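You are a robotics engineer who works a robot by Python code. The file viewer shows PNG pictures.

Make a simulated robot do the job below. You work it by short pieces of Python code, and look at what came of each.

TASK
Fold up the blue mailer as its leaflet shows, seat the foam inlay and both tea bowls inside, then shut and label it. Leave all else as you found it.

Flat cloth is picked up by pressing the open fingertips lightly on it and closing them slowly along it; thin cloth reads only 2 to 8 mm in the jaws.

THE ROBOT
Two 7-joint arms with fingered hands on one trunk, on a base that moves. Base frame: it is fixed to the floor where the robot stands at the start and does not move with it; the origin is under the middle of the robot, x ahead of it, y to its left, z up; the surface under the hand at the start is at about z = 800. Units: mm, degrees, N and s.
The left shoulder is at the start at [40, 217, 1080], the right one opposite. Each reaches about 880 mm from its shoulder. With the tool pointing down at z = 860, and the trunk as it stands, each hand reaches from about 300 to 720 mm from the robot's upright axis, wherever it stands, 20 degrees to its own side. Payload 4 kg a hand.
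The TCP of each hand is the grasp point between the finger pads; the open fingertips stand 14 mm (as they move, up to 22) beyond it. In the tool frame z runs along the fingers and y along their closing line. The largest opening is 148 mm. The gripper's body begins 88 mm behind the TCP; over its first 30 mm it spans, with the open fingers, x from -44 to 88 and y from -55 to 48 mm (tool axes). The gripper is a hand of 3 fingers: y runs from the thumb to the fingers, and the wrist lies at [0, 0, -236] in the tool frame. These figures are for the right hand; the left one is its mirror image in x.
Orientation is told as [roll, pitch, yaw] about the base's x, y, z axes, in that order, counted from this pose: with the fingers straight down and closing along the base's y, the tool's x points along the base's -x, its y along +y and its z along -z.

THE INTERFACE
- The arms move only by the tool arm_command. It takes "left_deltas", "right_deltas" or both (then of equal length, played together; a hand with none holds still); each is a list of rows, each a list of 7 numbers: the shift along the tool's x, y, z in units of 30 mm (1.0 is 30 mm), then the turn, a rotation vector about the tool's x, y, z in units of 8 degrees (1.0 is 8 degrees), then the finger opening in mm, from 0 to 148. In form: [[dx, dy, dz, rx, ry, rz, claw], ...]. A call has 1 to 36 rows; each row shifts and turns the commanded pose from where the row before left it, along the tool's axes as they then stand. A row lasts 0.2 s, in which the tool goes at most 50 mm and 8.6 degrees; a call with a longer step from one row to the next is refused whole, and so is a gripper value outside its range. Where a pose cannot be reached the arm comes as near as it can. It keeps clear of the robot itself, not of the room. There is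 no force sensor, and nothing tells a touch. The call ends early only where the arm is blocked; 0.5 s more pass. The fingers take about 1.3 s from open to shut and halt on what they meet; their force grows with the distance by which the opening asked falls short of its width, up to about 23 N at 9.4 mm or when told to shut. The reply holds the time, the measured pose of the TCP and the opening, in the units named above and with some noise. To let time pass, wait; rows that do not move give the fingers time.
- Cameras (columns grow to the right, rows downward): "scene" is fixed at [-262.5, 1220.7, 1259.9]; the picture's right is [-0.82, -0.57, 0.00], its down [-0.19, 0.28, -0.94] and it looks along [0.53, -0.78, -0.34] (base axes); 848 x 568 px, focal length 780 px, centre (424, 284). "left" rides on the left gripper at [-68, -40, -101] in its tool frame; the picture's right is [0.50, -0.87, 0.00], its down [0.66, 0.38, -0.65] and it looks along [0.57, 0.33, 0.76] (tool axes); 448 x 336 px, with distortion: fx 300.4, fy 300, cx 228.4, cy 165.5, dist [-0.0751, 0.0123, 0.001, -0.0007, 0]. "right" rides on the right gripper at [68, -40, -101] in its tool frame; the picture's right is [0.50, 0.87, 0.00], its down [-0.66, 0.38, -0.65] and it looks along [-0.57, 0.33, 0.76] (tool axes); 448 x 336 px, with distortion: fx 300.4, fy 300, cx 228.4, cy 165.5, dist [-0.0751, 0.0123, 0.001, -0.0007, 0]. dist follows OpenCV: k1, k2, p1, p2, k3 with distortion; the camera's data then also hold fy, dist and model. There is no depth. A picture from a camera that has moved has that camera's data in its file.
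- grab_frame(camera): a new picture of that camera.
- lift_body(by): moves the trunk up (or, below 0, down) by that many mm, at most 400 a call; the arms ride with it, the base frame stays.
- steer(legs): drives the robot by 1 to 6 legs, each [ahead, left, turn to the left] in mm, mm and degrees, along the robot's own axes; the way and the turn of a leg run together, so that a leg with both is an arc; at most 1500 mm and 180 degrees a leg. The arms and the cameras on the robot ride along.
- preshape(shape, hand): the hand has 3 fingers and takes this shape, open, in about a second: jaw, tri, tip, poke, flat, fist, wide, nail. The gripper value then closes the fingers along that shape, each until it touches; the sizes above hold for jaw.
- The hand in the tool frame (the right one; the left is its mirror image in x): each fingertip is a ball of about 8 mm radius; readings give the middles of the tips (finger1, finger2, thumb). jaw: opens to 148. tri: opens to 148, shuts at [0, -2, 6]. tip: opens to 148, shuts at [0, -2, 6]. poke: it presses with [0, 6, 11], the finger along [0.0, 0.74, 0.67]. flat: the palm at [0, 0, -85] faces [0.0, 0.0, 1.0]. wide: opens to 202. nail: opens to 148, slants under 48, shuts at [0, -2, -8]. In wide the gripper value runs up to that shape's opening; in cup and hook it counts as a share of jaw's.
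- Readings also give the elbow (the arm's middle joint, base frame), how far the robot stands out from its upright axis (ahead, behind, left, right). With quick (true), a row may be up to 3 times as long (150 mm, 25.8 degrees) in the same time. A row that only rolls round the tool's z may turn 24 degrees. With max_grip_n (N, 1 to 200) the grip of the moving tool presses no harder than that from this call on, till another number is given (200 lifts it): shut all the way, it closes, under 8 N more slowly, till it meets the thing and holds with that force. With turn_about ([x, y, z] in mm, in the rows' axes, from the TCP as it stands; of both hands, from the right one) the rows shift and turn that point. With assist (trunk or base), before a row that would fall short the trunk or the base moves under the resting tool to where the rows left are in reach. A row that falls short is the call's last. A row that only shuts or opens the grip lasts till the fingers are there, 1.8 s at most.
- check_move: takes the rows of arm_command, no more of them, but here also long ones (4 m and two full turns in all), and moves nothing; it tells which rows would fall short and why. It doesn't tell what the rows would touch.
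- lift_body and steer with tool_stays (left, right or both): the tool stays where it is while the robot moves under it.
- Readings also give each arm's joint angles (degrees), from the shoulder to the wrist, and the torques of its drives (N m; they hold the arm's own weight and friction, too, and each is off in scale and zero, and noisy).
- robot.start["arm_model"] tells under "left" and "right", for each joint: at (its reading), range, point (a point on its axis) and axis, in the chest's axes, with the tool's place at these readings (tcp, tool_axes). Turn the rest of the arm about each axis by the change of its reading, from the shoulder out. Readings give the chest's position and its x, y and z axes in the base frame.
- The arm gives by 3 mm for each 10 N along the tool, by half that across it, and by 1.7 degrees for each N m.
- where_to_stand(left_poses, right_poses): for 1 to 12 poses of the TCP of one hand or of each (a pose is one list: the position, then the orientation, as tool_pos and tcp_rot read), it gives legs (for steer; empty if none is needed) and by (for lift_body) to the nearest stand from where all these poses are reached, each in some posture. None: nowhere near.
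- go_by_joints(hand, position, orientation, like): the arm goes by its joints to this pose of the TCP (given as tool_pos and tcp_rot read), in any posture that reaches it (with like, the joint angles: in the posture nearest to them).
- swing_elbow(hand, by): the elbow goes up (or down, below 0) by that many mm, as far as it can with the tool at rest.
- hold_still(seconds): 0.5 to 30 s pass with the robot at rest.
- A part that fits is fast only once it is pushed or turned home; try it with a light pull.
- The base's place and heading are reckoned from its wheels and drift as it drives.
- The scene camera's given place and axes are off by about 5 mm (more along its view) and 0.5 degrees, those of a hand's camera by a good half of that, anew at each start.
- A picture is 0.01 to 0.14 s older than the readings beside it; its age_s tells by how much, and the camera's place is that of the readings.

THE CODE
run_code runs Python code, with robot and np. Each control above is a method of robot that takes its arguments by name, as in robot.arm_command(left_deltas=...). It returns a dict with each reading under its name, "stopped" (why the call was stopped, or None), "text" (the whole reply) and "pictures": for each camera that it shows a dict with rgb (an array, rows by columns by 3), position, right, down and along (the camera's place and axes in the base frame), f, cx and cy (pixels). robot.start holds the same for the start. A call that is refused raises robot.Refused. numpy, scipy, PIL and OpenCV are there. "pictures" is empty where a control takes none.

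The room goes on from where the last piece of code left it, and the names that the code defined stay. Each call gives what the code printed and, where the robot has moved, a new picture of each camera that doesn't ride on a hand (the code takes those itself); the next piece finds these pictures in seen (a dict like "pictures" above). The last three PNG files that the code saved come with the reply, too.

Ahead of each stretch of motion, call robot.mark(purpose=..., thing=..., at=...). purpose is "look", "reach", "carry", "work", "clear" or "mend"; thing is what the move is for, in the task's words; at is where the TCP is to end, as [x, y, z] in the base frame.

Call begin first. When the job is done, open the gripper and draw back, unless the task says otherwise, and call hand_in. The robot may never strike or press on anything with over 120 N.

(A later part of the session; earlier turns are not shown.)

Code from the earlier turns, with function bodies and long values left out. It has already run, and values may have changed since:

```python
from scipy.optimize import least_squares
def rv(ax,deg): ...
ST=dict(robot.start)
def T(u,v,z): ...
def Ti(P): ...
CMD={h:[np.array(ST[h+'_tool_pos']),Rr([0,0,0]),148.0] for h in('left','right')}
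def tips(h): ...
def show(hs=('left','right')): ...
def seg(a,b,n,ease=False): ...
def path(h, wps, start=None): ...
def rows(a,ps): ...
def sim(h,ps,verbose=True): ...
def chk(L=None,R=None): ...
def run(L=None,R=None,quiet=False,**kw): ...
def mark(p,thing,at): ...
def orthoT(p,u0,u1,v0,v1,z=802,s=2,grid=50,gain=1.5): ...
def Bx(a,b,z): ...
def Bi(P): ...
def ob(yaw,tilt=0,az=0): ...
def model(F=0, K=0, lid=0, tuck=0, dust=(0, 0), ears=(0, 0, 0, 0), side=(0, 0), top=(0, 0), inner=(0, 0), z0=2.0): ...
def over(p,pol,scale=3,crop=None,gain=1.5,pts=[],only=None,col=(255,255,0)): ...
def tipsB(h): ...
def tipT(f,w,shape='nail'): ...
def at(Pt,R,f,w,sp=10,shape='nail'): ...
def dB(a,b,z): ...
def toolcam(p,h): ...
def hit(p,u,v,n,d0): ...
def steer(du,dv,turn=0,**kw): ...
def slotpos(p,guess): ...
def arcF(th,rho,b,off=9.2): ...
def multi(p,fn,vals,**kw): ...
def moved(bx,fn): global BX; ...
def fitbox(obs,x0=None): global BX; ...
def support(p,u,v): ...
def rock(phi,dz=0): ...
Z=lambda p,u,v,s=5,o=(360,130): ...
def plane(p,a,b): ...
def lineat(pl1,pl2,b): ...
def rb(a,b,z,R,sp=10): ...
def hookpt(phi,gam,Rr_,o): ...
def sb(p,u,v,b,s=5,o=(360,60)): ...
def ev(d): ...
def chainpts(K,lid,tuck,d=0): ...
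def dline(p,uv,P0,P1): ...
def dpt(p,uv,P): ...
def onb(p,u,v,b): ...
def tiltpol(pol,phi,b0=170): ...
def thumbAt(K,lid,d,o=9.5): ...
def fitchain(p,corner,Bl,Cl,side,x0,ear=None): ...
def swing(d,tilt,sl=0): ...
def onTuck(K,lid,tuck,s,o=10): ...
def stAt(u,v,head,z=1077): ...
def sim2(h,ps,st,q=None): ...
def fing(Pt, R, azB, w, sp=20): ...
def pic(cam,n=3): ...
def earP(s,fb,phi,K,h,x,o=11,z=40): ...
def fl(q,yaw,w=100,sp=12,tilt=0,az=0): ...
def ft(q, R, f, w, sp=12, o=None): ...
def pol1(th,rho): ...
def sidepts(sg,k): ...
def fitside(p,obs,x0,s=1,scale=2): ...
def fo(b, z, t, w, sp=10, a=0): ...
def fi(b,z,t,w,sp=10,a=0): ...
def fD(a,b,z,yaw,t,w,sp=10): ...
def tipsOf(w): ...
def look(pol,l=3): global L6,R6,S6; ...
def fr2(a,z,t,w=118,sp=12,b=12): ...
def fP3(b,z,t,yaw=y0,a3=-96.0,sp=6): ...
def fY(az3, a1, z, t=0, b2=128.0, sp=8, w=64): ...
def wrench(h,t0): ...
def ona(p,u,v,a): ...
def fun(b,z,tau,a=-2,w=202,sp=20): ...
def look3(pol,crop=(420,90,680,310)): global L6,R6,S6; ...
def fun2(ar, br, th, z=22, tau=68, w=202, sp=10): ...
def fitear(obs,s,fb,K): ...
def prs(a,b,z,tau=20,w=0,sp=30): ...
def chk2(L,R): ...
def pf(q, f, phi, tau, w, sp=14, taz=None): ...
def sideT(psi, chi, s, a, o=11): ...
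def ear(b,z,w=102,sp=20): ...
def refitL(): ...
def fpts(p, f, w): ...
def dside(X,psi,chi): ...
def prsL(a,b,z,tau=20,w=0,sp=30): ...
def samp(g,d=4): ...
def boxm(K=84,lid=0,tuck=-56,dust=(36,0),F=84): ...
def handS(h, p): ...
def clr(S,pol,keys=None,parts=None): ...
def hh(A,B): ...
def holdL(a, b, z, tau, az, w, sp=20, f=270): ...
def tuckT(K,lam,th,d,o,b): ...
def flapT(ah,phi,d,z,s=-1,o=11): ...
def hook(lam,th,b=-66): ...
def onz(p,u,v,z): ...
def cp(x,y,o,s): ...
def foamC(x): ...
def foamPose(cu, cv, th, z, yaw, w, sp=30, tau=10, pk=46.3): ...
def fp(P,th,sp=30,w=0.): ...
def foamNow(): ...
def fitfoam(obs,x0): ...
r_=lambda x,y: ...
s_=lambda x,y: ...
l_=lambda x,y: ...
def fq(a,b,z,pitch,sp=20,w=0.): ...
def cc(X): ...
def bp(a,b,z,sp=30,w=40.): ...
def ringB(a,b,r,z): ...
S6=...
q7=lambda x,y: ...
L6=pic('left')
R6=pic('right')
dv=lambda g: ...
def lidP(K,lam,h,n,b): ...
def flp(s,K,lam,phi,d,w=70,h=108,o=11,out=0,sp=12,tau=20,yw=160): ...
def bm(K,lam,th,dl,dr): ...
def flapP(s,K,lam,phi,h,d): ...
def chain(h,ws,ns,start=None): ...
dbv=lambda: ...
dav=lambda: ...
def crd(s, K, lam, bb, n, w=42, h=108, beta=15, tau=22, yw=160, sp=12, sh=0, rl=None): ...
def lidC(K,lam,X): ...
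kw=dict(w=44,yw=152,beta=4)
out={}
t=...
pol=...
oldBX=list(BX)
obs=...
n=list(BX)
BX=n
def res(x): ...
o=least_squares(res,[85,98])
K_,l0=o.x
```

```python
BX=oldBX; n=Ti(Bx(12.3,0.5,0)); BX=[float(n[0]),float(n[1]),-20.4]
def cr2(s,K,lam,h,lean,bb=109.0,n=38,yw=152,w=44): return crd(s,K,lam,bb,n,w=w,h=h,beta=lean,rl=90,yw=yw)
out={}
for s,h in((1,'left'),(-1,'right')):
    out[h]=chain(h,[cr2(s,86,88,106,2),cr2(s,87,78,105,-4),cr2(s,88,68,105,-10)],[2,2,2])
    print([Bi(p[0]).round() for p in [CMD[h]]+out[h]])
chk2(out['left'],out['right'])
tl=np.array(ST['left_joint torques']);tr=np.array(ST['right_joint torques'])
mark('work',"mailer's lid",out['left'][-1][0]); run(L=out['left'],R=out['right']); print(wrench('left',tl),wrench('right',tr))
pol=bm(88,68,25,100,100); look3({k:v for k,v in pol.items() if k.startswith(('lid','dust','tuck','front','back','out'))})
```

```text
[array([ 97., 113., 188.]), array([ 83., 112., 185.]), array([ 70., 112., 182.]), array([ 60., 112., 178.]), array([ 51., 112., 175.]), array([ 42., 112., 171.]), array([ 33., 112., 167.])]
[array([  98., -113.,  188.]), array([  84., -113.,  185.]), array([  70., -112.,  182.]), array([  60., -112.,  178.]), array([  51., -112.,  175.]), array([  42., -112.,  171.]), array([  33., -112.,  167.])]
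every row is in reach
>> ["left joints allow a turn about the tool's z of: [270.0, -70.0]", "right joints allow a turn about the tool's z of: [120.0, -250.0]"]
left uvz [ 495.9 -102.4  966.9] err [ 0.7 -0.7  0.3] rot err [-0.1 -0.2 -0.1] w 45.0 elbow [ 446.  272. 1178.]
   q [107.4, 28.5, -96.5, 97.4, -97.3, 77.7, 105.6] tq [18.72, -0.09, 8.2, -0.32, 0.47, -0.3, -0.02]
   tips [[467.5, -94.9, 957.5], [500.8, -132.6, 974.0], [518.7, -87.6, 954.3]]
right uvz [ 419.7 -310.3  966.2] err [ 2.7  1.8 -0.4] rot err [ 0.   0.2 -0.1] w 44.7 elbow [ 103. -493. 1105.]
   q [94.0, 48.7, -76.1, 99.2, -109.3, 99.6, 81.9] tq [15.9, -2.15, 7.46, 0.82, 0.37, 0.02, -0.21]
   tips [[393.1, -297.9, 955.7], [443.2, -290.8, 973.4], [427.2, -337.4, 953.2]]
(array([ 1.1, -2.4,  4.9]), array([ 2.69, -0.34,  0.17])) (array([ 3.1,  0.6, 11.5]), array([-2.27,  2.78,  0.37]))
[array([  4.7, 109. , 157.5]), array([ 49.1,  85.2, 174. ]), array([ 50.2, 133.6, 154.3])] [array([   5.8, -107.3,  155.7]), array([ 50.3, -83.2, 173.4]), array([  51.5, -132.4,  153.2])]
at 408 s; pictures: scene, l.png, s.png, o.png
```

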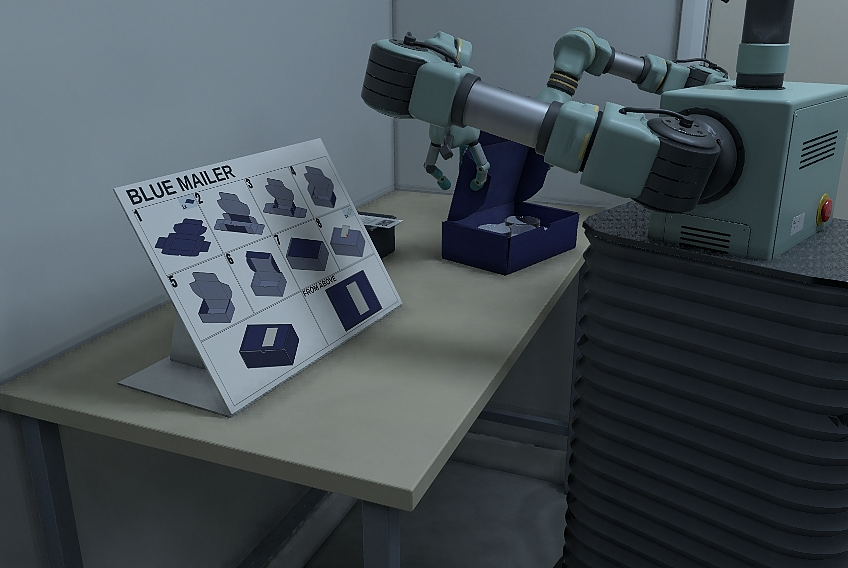

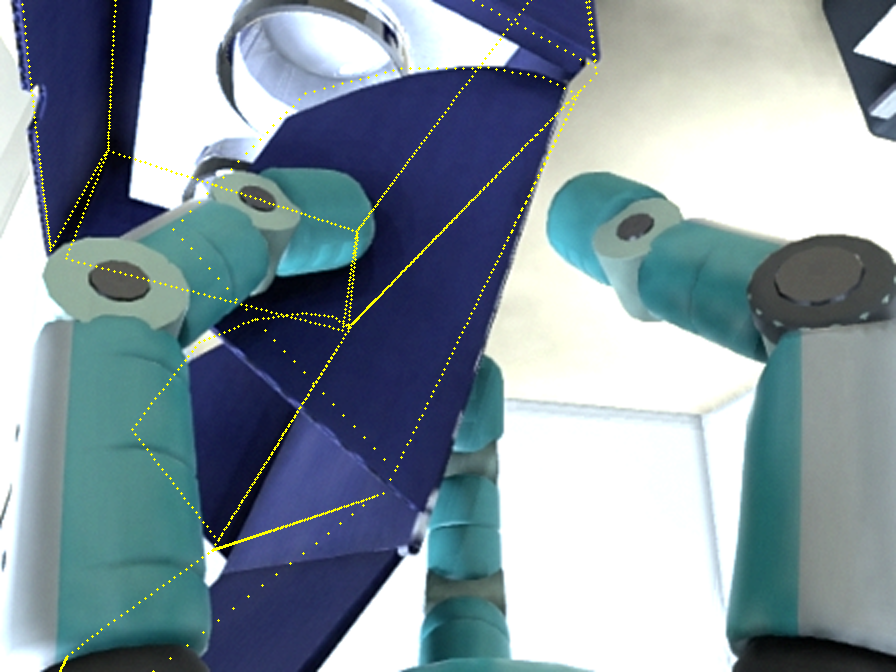

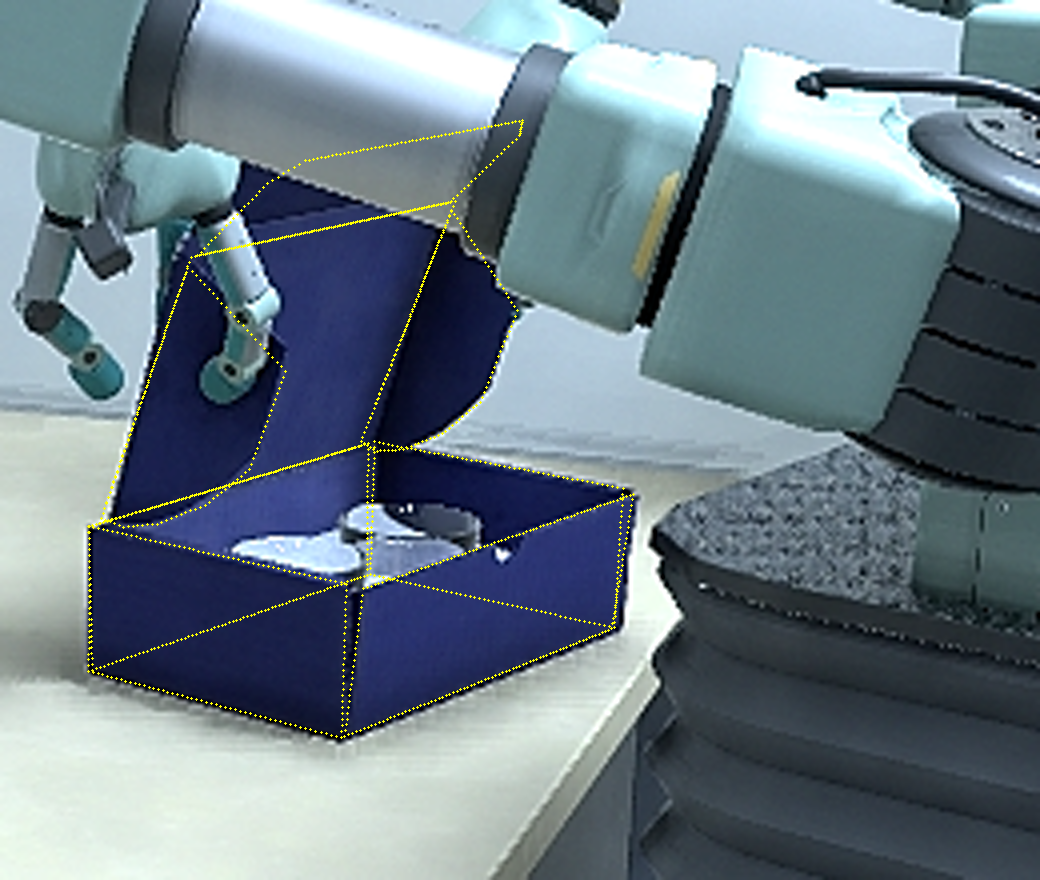

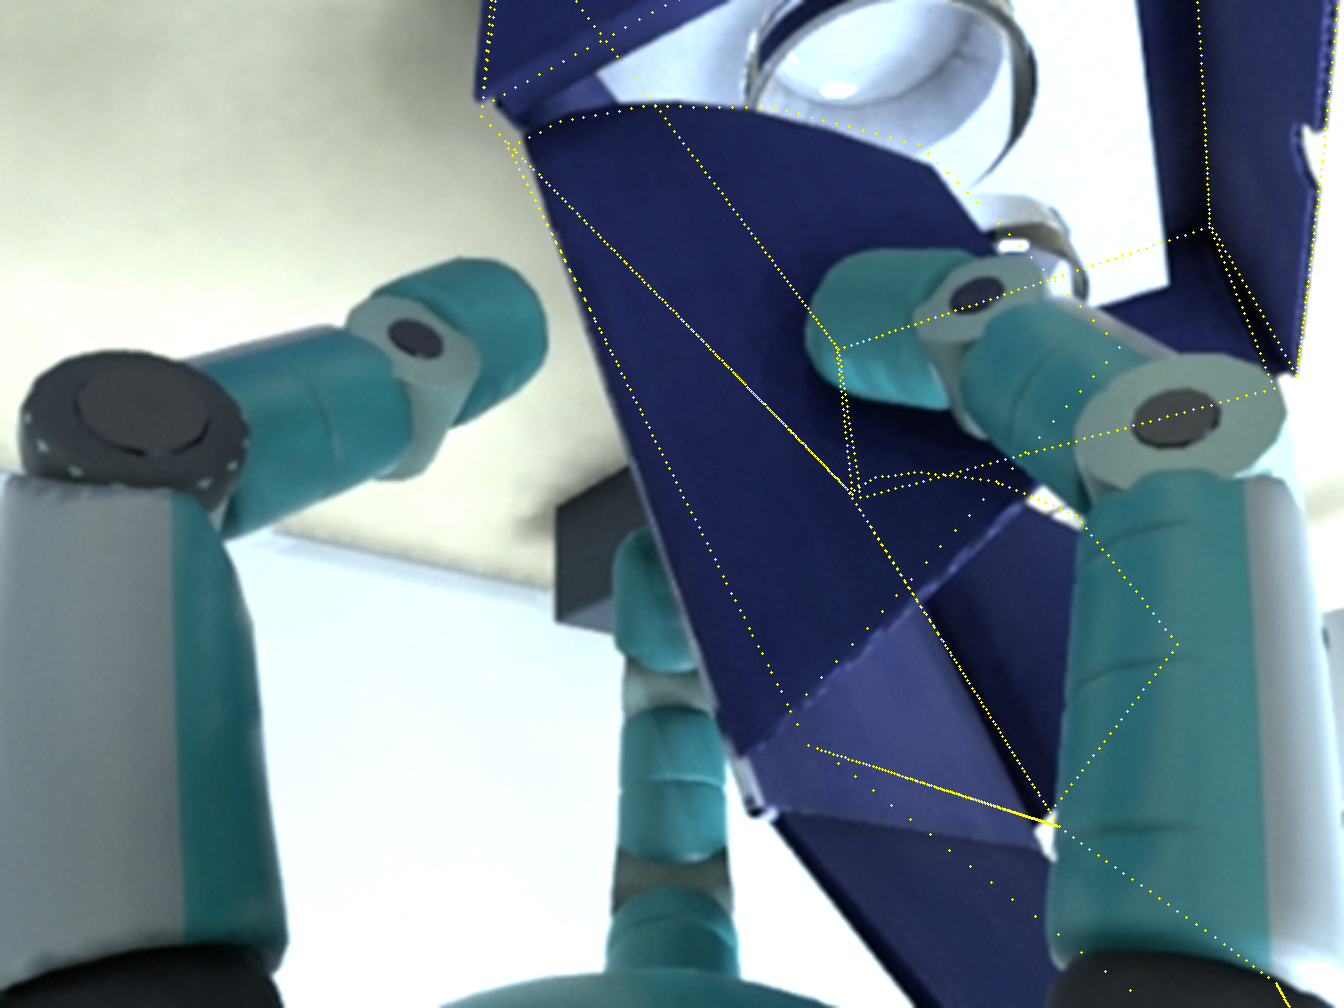

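```python
def fitlid(obs,x0):
    def res(x): return sum([dpt(p,uv,Bx(*lidP(x[0],x[1],h,0,b))) for p,uv,h,b in obs],[])
    o=least_squares(res,x0); print('K,lam',o.x.round(1),o.fun.round(1)); return o.x
K_,l0=fitlid([(L6,l_(412,548),149,105.5),(R6,r_(758,808),149,-105.5),(L6,l_(570,85),0,105.5),(R6,r_(527,140),0,-105.5),(S6,s_(183,238),149,105.5)],[90,74])
for h in('left','right'): print([lidC(K_,l0,Bi(t)) for t in tipsB(h)])
out={}
for s,h in((1,'left'),(-1,'right')):
    out[h]=chain(h,[cr2(s,90,60,105,-16,n=36),cr2(s,90,49,105,-23,n=36),cr2(s,90,38,105,-30,n=36)],[2,2,2])
    print([Bi(p[0]).round() for p in [CMD[h]]+out[h]]); sim(h,out[h])
t=robot.check_move(left_deltas=rows(CMD['left'],out['left']),right_deltas=rows(CMD['right'],out['right']))['text'].split('\n')[0]; print(t)
if t.startswith('every'):
    mark('work',"mailer's lid",out['left'][-1][0]); run(L=out['left'],R=out['right']); print(wrench('left',tl),wrench('right',tr))
    pol=bm(90,40,25,100,100); look3({k:v for k,v in pol.items() if k.startswith(('lid','dust','tuck','front','back','out'))})
```

```text
K,lam [91.9 73.5] [ 1.1 -2.4  0.2  0.1 -0.4 -0.7 -0.5 -2.1 -1.2  1.9]
[array([100.6,  42.5, 109. ]), array([103.8,  -4.7,  85.2]), array([ 8.450e+01, -1.000e-01,  1.336e+02])]
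[array([  98.5,   42. , -107.3]), array([102.9,  -5.7, -83.2]), array([  83.2,   -1.1, -132.4])]
[array([ 33., 112., 167.]), array([ 27., 112., 163.]), array([ 20., 112., 159.]), array([ 13., 112., 152.]), array([  6., 112., 145.]), array([  0., 112., 137.]), array([ -5., 112., 129.])]
left 6 rows; ik err 0.0 elbow v 278.0 302.0 z 1162.0 end [ 447.  302. 1162.] q [ 106.   33. -102.  124. -131.   69.  137.]
[array([  33., -112.,  167.]), array([  27., -112.,  163.]), array([  20., -112.,  159.]), array([  13., -112.,  152.]), array([   6., -112.,  145.]), array([   0., -112.,  137.]), array([  -5., -112.,  129.])]
right 6 rows; ik err 0.0 elbow v -518.0 -498.0 z 1063.0 end [  37. -518. 1063.] q [  83.   60.  -73.  126. -126.   81.  101.]
every row is in reach
>> ["left joints allow a turn about the tool's z of: [360.0, -80.0]", "right joints allow a turn about the tool's z of: [110.0, -300.0]"]
left uvz [460.1 -86.5 928.5] err [ 0.6  1.9 -0.4] rot err [-0.   0.2 -0.2] w 43.5 elbow [ 446.  306. 1165.]
   q [106.0, 33.7, -101.9, 125.1, -132.1, 69.0, 137.6] tq [14.92, -0.68, 7.33, -0.01, -0.02, -0.39, -0.02]
   tips [[436.6, -81.5, 909.2], [461.9, -114.5, 939.3], [486.1, -72.9, 922.0]]
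right uvz [ 383.4 -297.8  928.4] err [ 2.2  1.  -0.5] rot err [-0.2 -0.   0. ] w 44.3 elbow [  36. -517. 1063.]
   q [83.0, 60.0, -72.5, 127.1, -127.3, 81.7, 101.5] tq [11.81, -0.71, 6.86, 1.09, 0.33, 0.0, -0.28]
   tips [[363.0, -288.3, 910.0], [402.9, -277.9, 939.3], [394.3, -326.1, 922.0]]
(array([ 0.9, -0. , 15.6]), array([4.95, 0.41, 0.1 ])) (array([ 8.4,  7.8, 23.8]), array([-4.87,  6.63, -0.96]))
[array([-28.9, 110.7, 109.2]), array([  6.3,  88.6, 139.3]), array([ 14.5, 136. , 122. ])] [array([ -25.8, -108.8,  110. ]), array([  8. , -85.1, 139.3]), array([  16.7, -133.3,  122. ])]
at 410 s; pictures: scene, l.png, s.png, o.png
```

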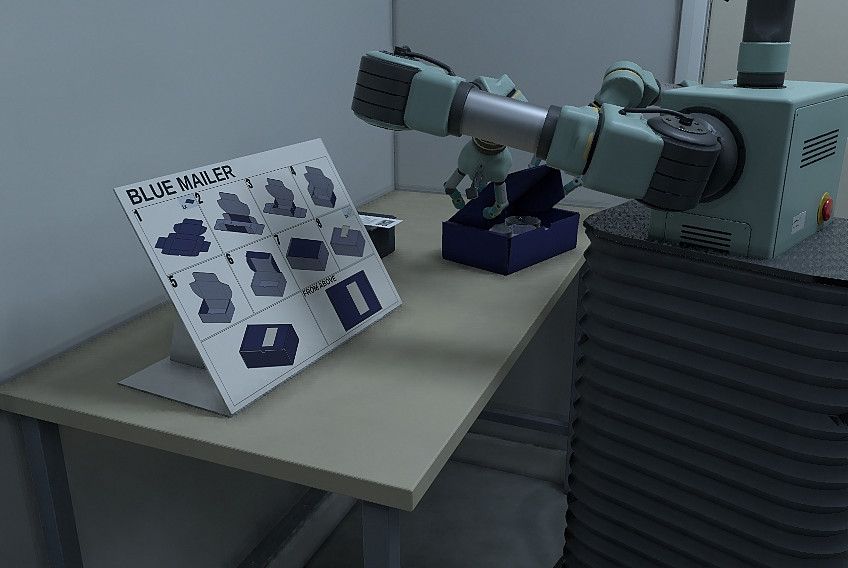

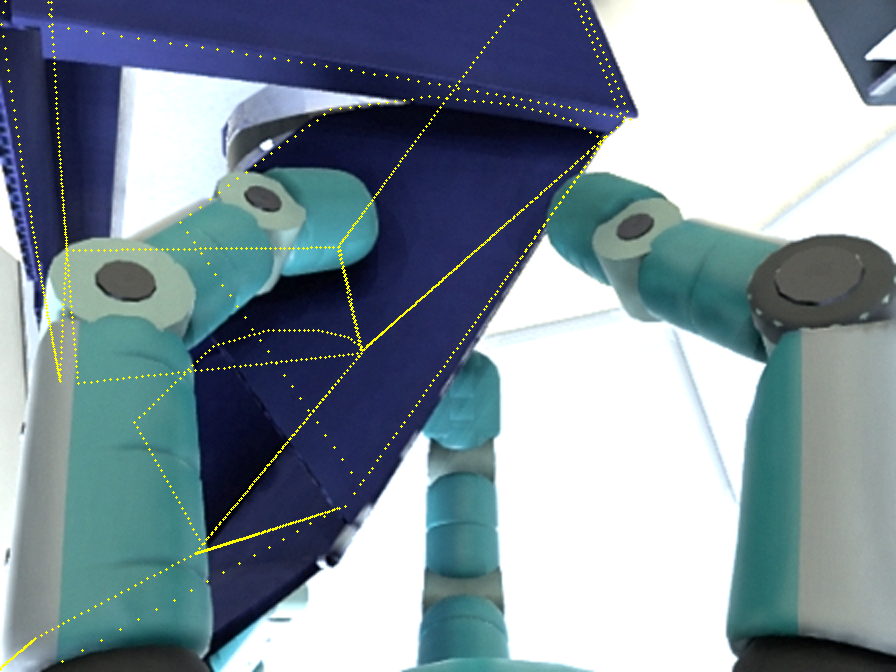

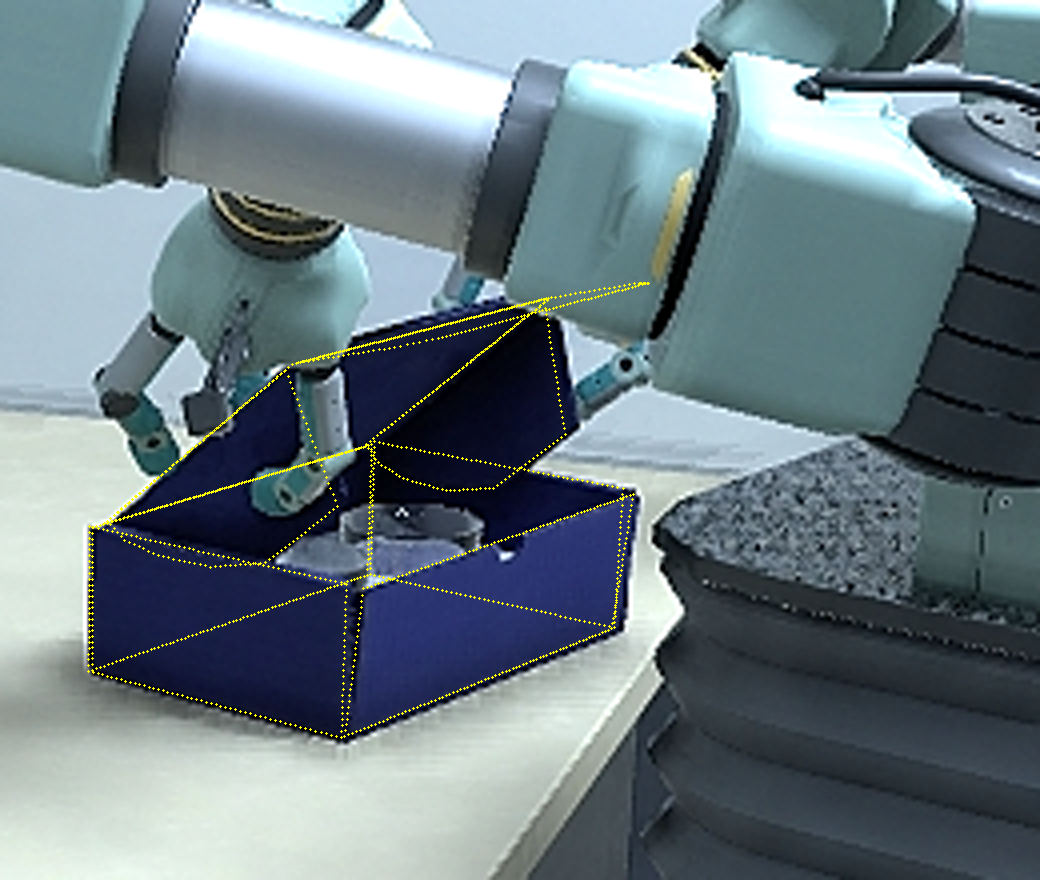

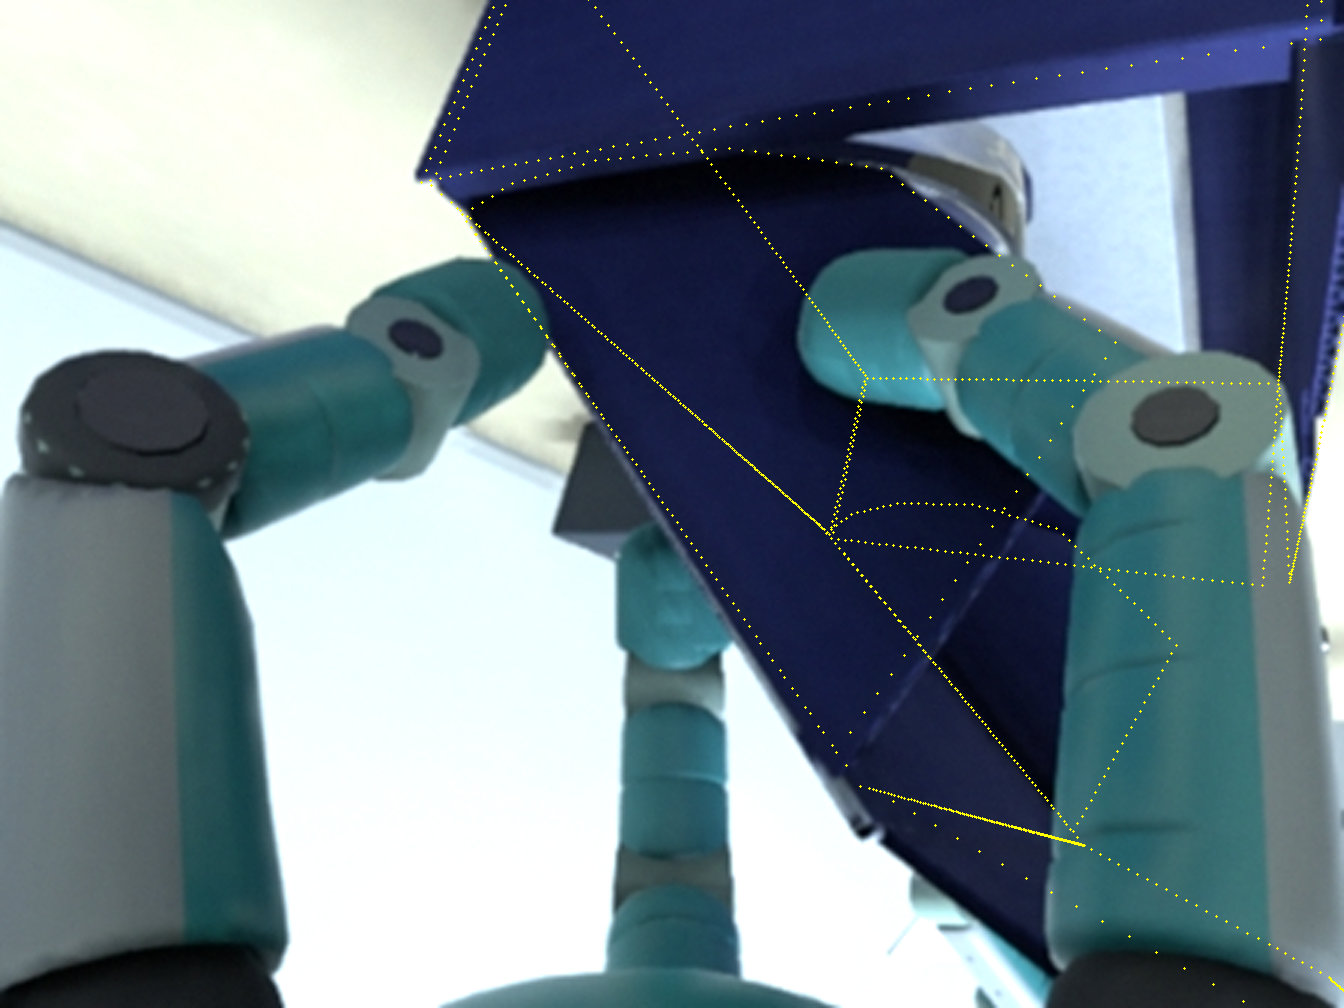

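```python
K_,l0=fitlid([(L6,l_(332,558),149,105.5),(R6,r_(866,828),149,-105.5),(L6,l_(604,138),0,105.5),(R6,r_(470,207),0,-105.5)],[92,42])
from scipy.optimize import brentq
def tk(K,lam,th,d,o,b):
    q=lidP(K,lam,149,0,b); g=lam-th; e=d*dv(g)+o*dv(g+90); return q+[e[0],0,e[1]]
def tpose(K,lam,th,d,o,gap=None,tau=0,w=83,b=6,sp=12):
    f=lambda t:pf(tk(K,lam,th,d,o,b),150,180,t,w,sp,taz=0)
    if gap is not None:
        def g(t):
            p=f(t); X=Bi(p[0]+p[1]@tipT(30,w,'jaw')); return -(np.array([X[0]-76.5-72*np.cos(np.radians(K)),X[2]-1.2-72*np.sin(np.radians(K))])@dv(lam-90))-8.7-gap
        tau=brentq(g,-45,70)
    p=f(tau); return p,round(tau,1),lidC(K,lam,Bi(p[0]+p[1]@tipT(30,w,'jaw')))
for a in [(42,25,52,22,None),(42,25,52,9,None),(41,48,50,8,8),(40,72,48,7,2),(37,90,47,6.5,0),(33,105,46,6.5,0),(22,105,46,6.5,0)]:
    p,t,c=tpose(92,*a); print(a,t,c,tk(92,*a[:4],6).round(),'edge',tk(92,a[0],a[1],69,0,0).round(),hh(handS('left',p),handS('right',CMD['right'])))
```

```text
K,lam [92.9 42.3] [ 1.7 -3.3  0.3  1.3 -1.7 -1.5  0.4 -0.7]
(42, 25, 52, 22, None) 0 [150.2 -47.6 -36.9] [-80.   6. 209.] edge [-103.    0.  193.] (30, '30', '150')
(42, 25, 52, 9, None) 0 [144.8 -35.9 -36.9] [-84.   6. 197.] edge [-103.    0.  193.] (27, '30', '150')
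(41, 48, 50, 8, 8) -0.2 [132.2 -16.7 -36.9] [-89.   6. 173.] edge [-107.    0.  162.] (22, '30', '150')
(40, 72, 48, 7, 2) 6.9 [119.7 -10.7 -36.9] [-85.   6. 149.] edge [-99.   0. 132.] (20, '30', '150')
(37, 90, 47, 6.5, 0) 11.6 [106.4  -8.7 -36.9] [-78.   6. 129.] edge [-87.   0. 108.] (18, '30', '150')
(33, 105, 46, 6.5, 0) 14.6 [ 93.3  -8.7 -36.9] [-71.   6. 113.] edge [-72.   0.  89.] (18, '30', '150')
(22, 105, 46, 6.5, 0) 25.6 [ 93.3  -8.7 -36.9] [-76.   6.  84.] edge [-73.   0.  60.] (26, '30', '150')
at 410 s; pictures: none, as the robot has not moved
```

```python
BX0=list(BX); n=Ti(Bx(-1.5,0,0)); BX=[float(n[0]),float(n[1]),BX[2]]
PL,RL,_=CMD['left']; PR,RR,_=CMD['right']
L1=chain('left',[(PL+dbv()*8,RL,44)],[2]); R1=chain('right',[(PR-dbv()*8,RR,44)],[2])
A0=tpose(91,42,25,52,25,w=76)[0]
def tipAt(q,R,w,f=150): return (Bx(*q)-R@tipT(f,w,'jaw'),R,float(w))
L2=chain('left',[tipAt((-42,140,140),rv(dbv(),-22)@ob(151,19,270),56),tipAt((-70,138,200),rv(dbv(),-10)@ob(150,12,270),76),tipAt((-80,70,219),ob(150,4,270),76),A0],[2,2,2,2],start=L1[-1])
for lam,th in((42,25),(45,15)):
    m=bm(91,lam,th,90,90); print([min(clr(handS('left',p),m,keys=('lid','tuck','dust','out')).values())[0] for p in L2])
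for p,w in zip(L2,[50,56,66,76,76,76,76,76]): p[2]=float(w)
fut=chain('left',[tpose(91,*a,w=76)[0] for a in[(40,72,48,7,2),(33,105,46,6.5,0),(22,105,46,6.5,0)]],[3,3,3],start=L2[-1])
sim('left',L1+L2+fut)
t=robot.check_move(left_deltas=rows(CMD['left'],L1+L2+fut),right_deltas=rows(CMD['right'],R1+[R1[-1]]*(len(L2)+len(fut))))['text'].split('\n')[0]; print(t)
```

```text
[3, 13, 27, 29, 12, 20, 17, 14]
[-3, 7, 21, 25, -6, -1, -4, -6]
left 19 rows; ik err 0.1 elbow v 88.0 321.0 z 1161.0 end [ 380.   88. 1250.] q [ 119.   -3. -113.  111. -123.   81.  153.]
every row is in reach
at 410 s; pictures: scene
```

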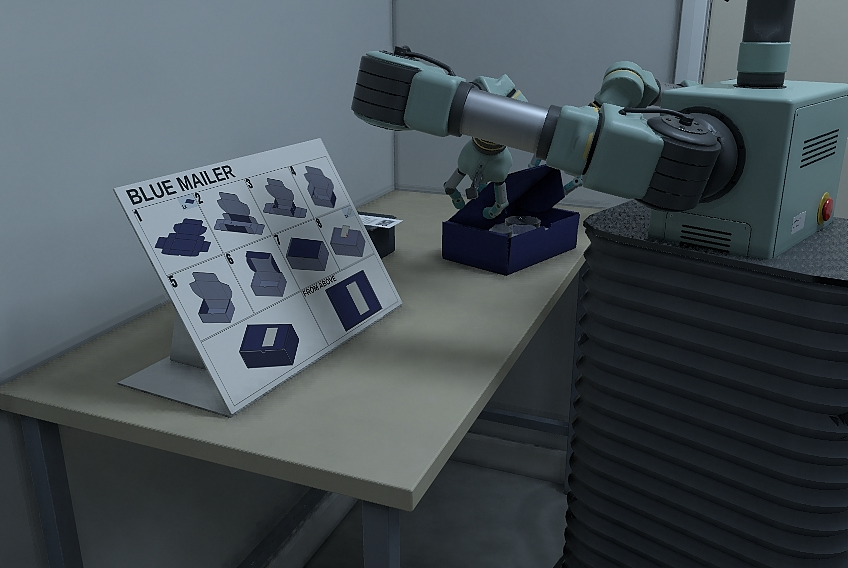

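```python
A0=tpose(91,42,25,50,33,w=76)[0]
L2=chain('left',[tipAt((-42,141,142),rv(dbv(),-22)@ob(151,19,270),56),tipAt((-68,142,210),rv(dbv(),-10)@ob(150,12,270),76),tipAt((-76,75,230),ob(150,4,270),76),A0],[2,2,2,2],start=L1[-1])
for p,w in zip(L2,[50,56,66,76,76,76,76,76]): p[2]=float(w)
mark('reach',"mailer's tuck flap",L2[-1][0]); run(L=L1+L2,R=R1)
pol=bm(91,42,25,90,90); look3({k:v for k,v in pol.items() if k.startswith(('lid','dust','tuck','front','back','out'))})
```

```text
>> ["left joints allow a turn about the tool's z of: [270.0, -70.0]", "right joints allow a turn about the tool's z of: [110.0, -300.0]"]
left uvz [ 401.6 -179.6 1025.2] err [ 1.7 -0.1  0.1] rot err [ 0.   0.1 -0.1] w 75.0 elbow [ 374.  104. 1270.]
   q [122.0, -1.2, -103.9, 74.7, -87.9, 104.0, 97.6] tq [17.44, 4.43, 7.17, -2.42, 0.11, -0.15, -0.02]
   tips [[358.8, -163.9, 1018.8], [409.3, -224.4, 1019.7], [437.1, -149.7, 1018.6]]
right uvz [ 381.3 -305.3  928.9] err [ 2.8  1.  -0. ] rot err [-0.1  0.2 -0. ] w 44.0 elbow [  33. -520. 1062.]
   q [83.1, 60.9, -72.3, 126.6, -126.2, 81.6, 100.2] tq [12.39, -0.48, 6.5, 1.43, 0.25, 0.17, -0.38]
   tips [[360.9, -294.3, 910.3], [400.8, -285.4, 939.7], [392.1, -333.6, 922.4]]
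[array([-71.6,   6.3, 218.8]), array([ -3.2, -32.7, 219.7]), array([ -3.2,  46.9, 218.6])] [array([ -24.2, -115.1,  110.3]), array([ 10.1, -92.9, 139.7]), array([  18.8, -141.1,  122.4])]
at 413 s; pictures: scene, l.png, s.png, o.png
```

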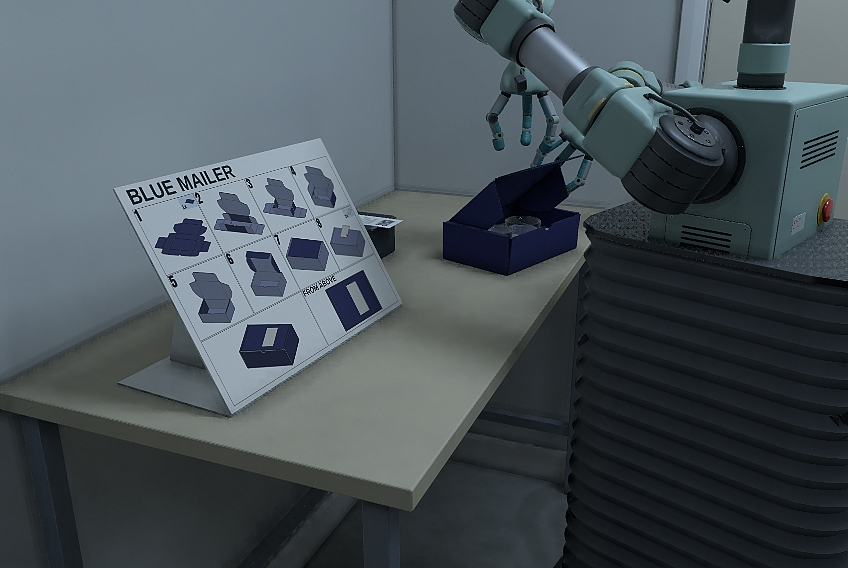

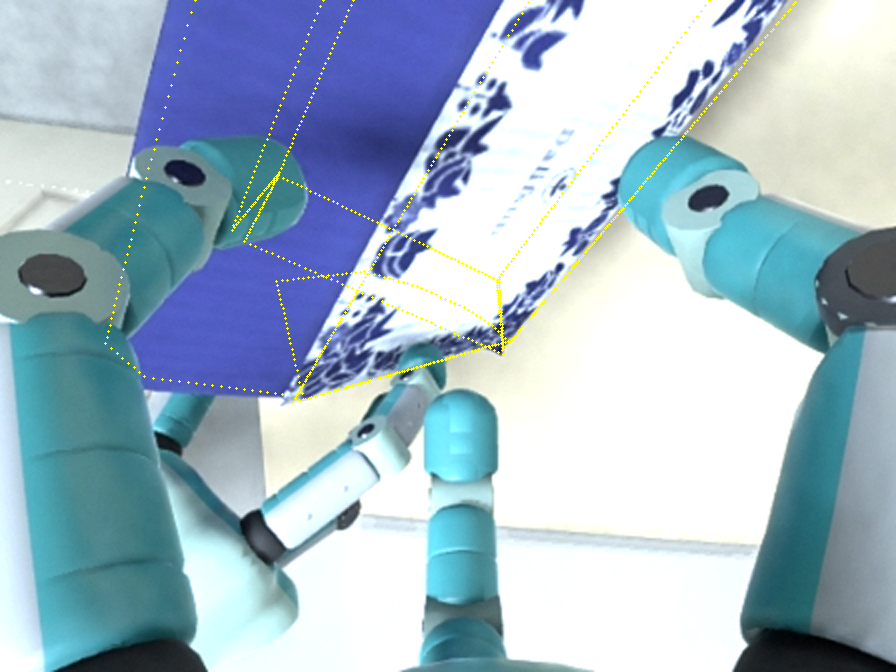

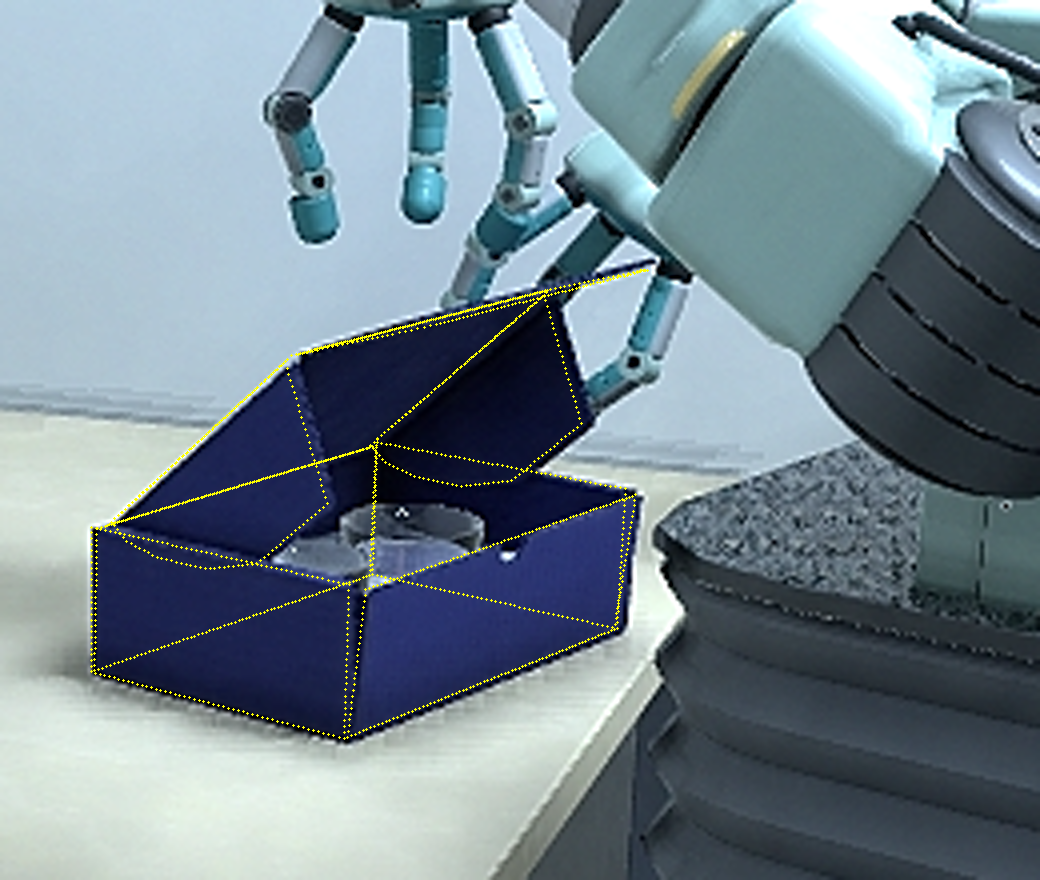

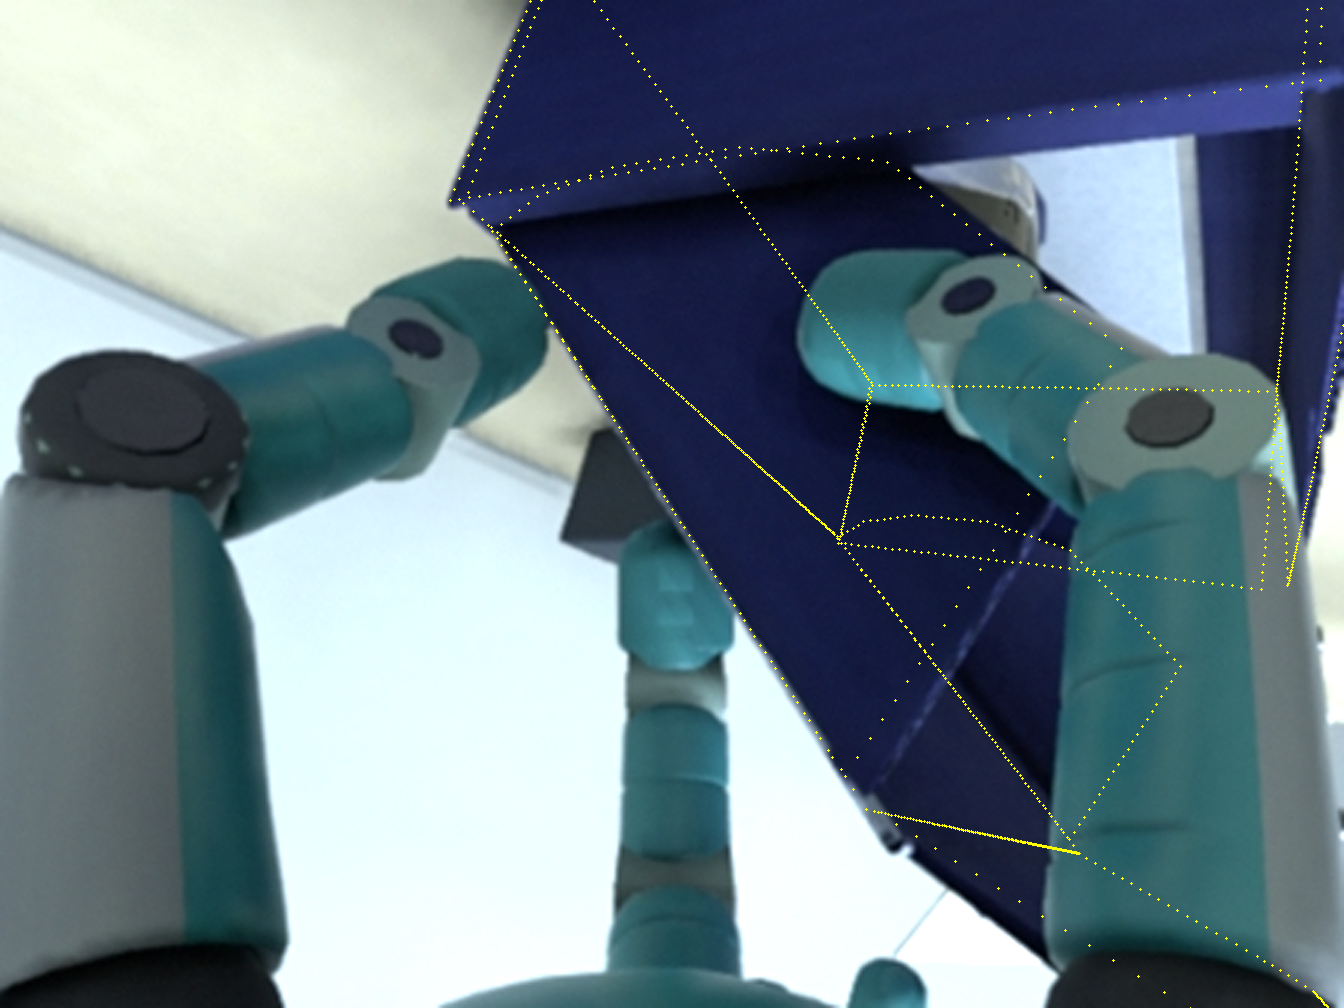

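```python
ws=[tpose(91,42,24,52,10,w=76)[0],tpose(91,41.5,48,50,8,gap=9,w=76)[0],tpose(91,41,74,48,7,gap=1,w=76)[0]]
Lp=chain('left',ws,[2,3,3]); print([Bi(p[0]).round() for p in Lp])
mark('work',"mailer's tuck flap",Lp[-1][0]); run(L=Lp)
def bm2(K,lam,th,dl=90,dr=90,F=84):
    m=bm(K,lam,th,dl,dr); m={k:v for k,v in m.items() if k.startswith(('dust','front','back','out'))}
    m['lid']=np.array([lidP(K,lam,h,0,b) for h,b in[(0,105.5),(149,105.5),(149,-105.5),(0,-105.5)]])
    m['tuck']=np.array([tk(K,lam,th,d,0,b) for d,b in[(0,101),(55,101),(69,87),(69,-87),(55,-101),(0,-101)]]); return m
look3(bm2(91,41,74))
```

```text
[array([-32.,   6., 215.]), array([-36.,   6., 204.]), array([-38.,   6., 198.]), array([-40.,   6., 191.]), array([-42.,   6., 184.]), array([-40.,   6., 177.]), array([-39.,   6., 171.]), array([-37.,   6., 165.])]
>> ["left joints allow a turn about the tool's z of: [290.0, -50.0]"]
left uvz [ 390.6 -176.8  964.3] err [-0.3 -0.6 -0.6] rot err [ 0.1  0.5 -0.2] w 76.5 elbow [ 393.  115. 1248.]
   q [118.8, 1.3, -104.4, 93.0, -98.1, 90.0, 119.8] tq [16.11, 4.01, 5.59, -2.23, -0.48, -0.46, -0.03]
   tips [[346.1, -160.2, 949.9], [398.8, -221.8, 962.9], [426.9, -147.3, 961.7]]
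[array([-84.8,   5.4, 149.9]), array([-13.9, -33.9, 162.9]), array([-13.5,  45.7, 161.7])] [array([ -24.5, -115.5,  109.9]), array([  9.1, -93.2, 139.6]), array([  18.6, -141.4,  122. ])]
at 415 s; pictures: scene, l.png, s.png, o.png
```

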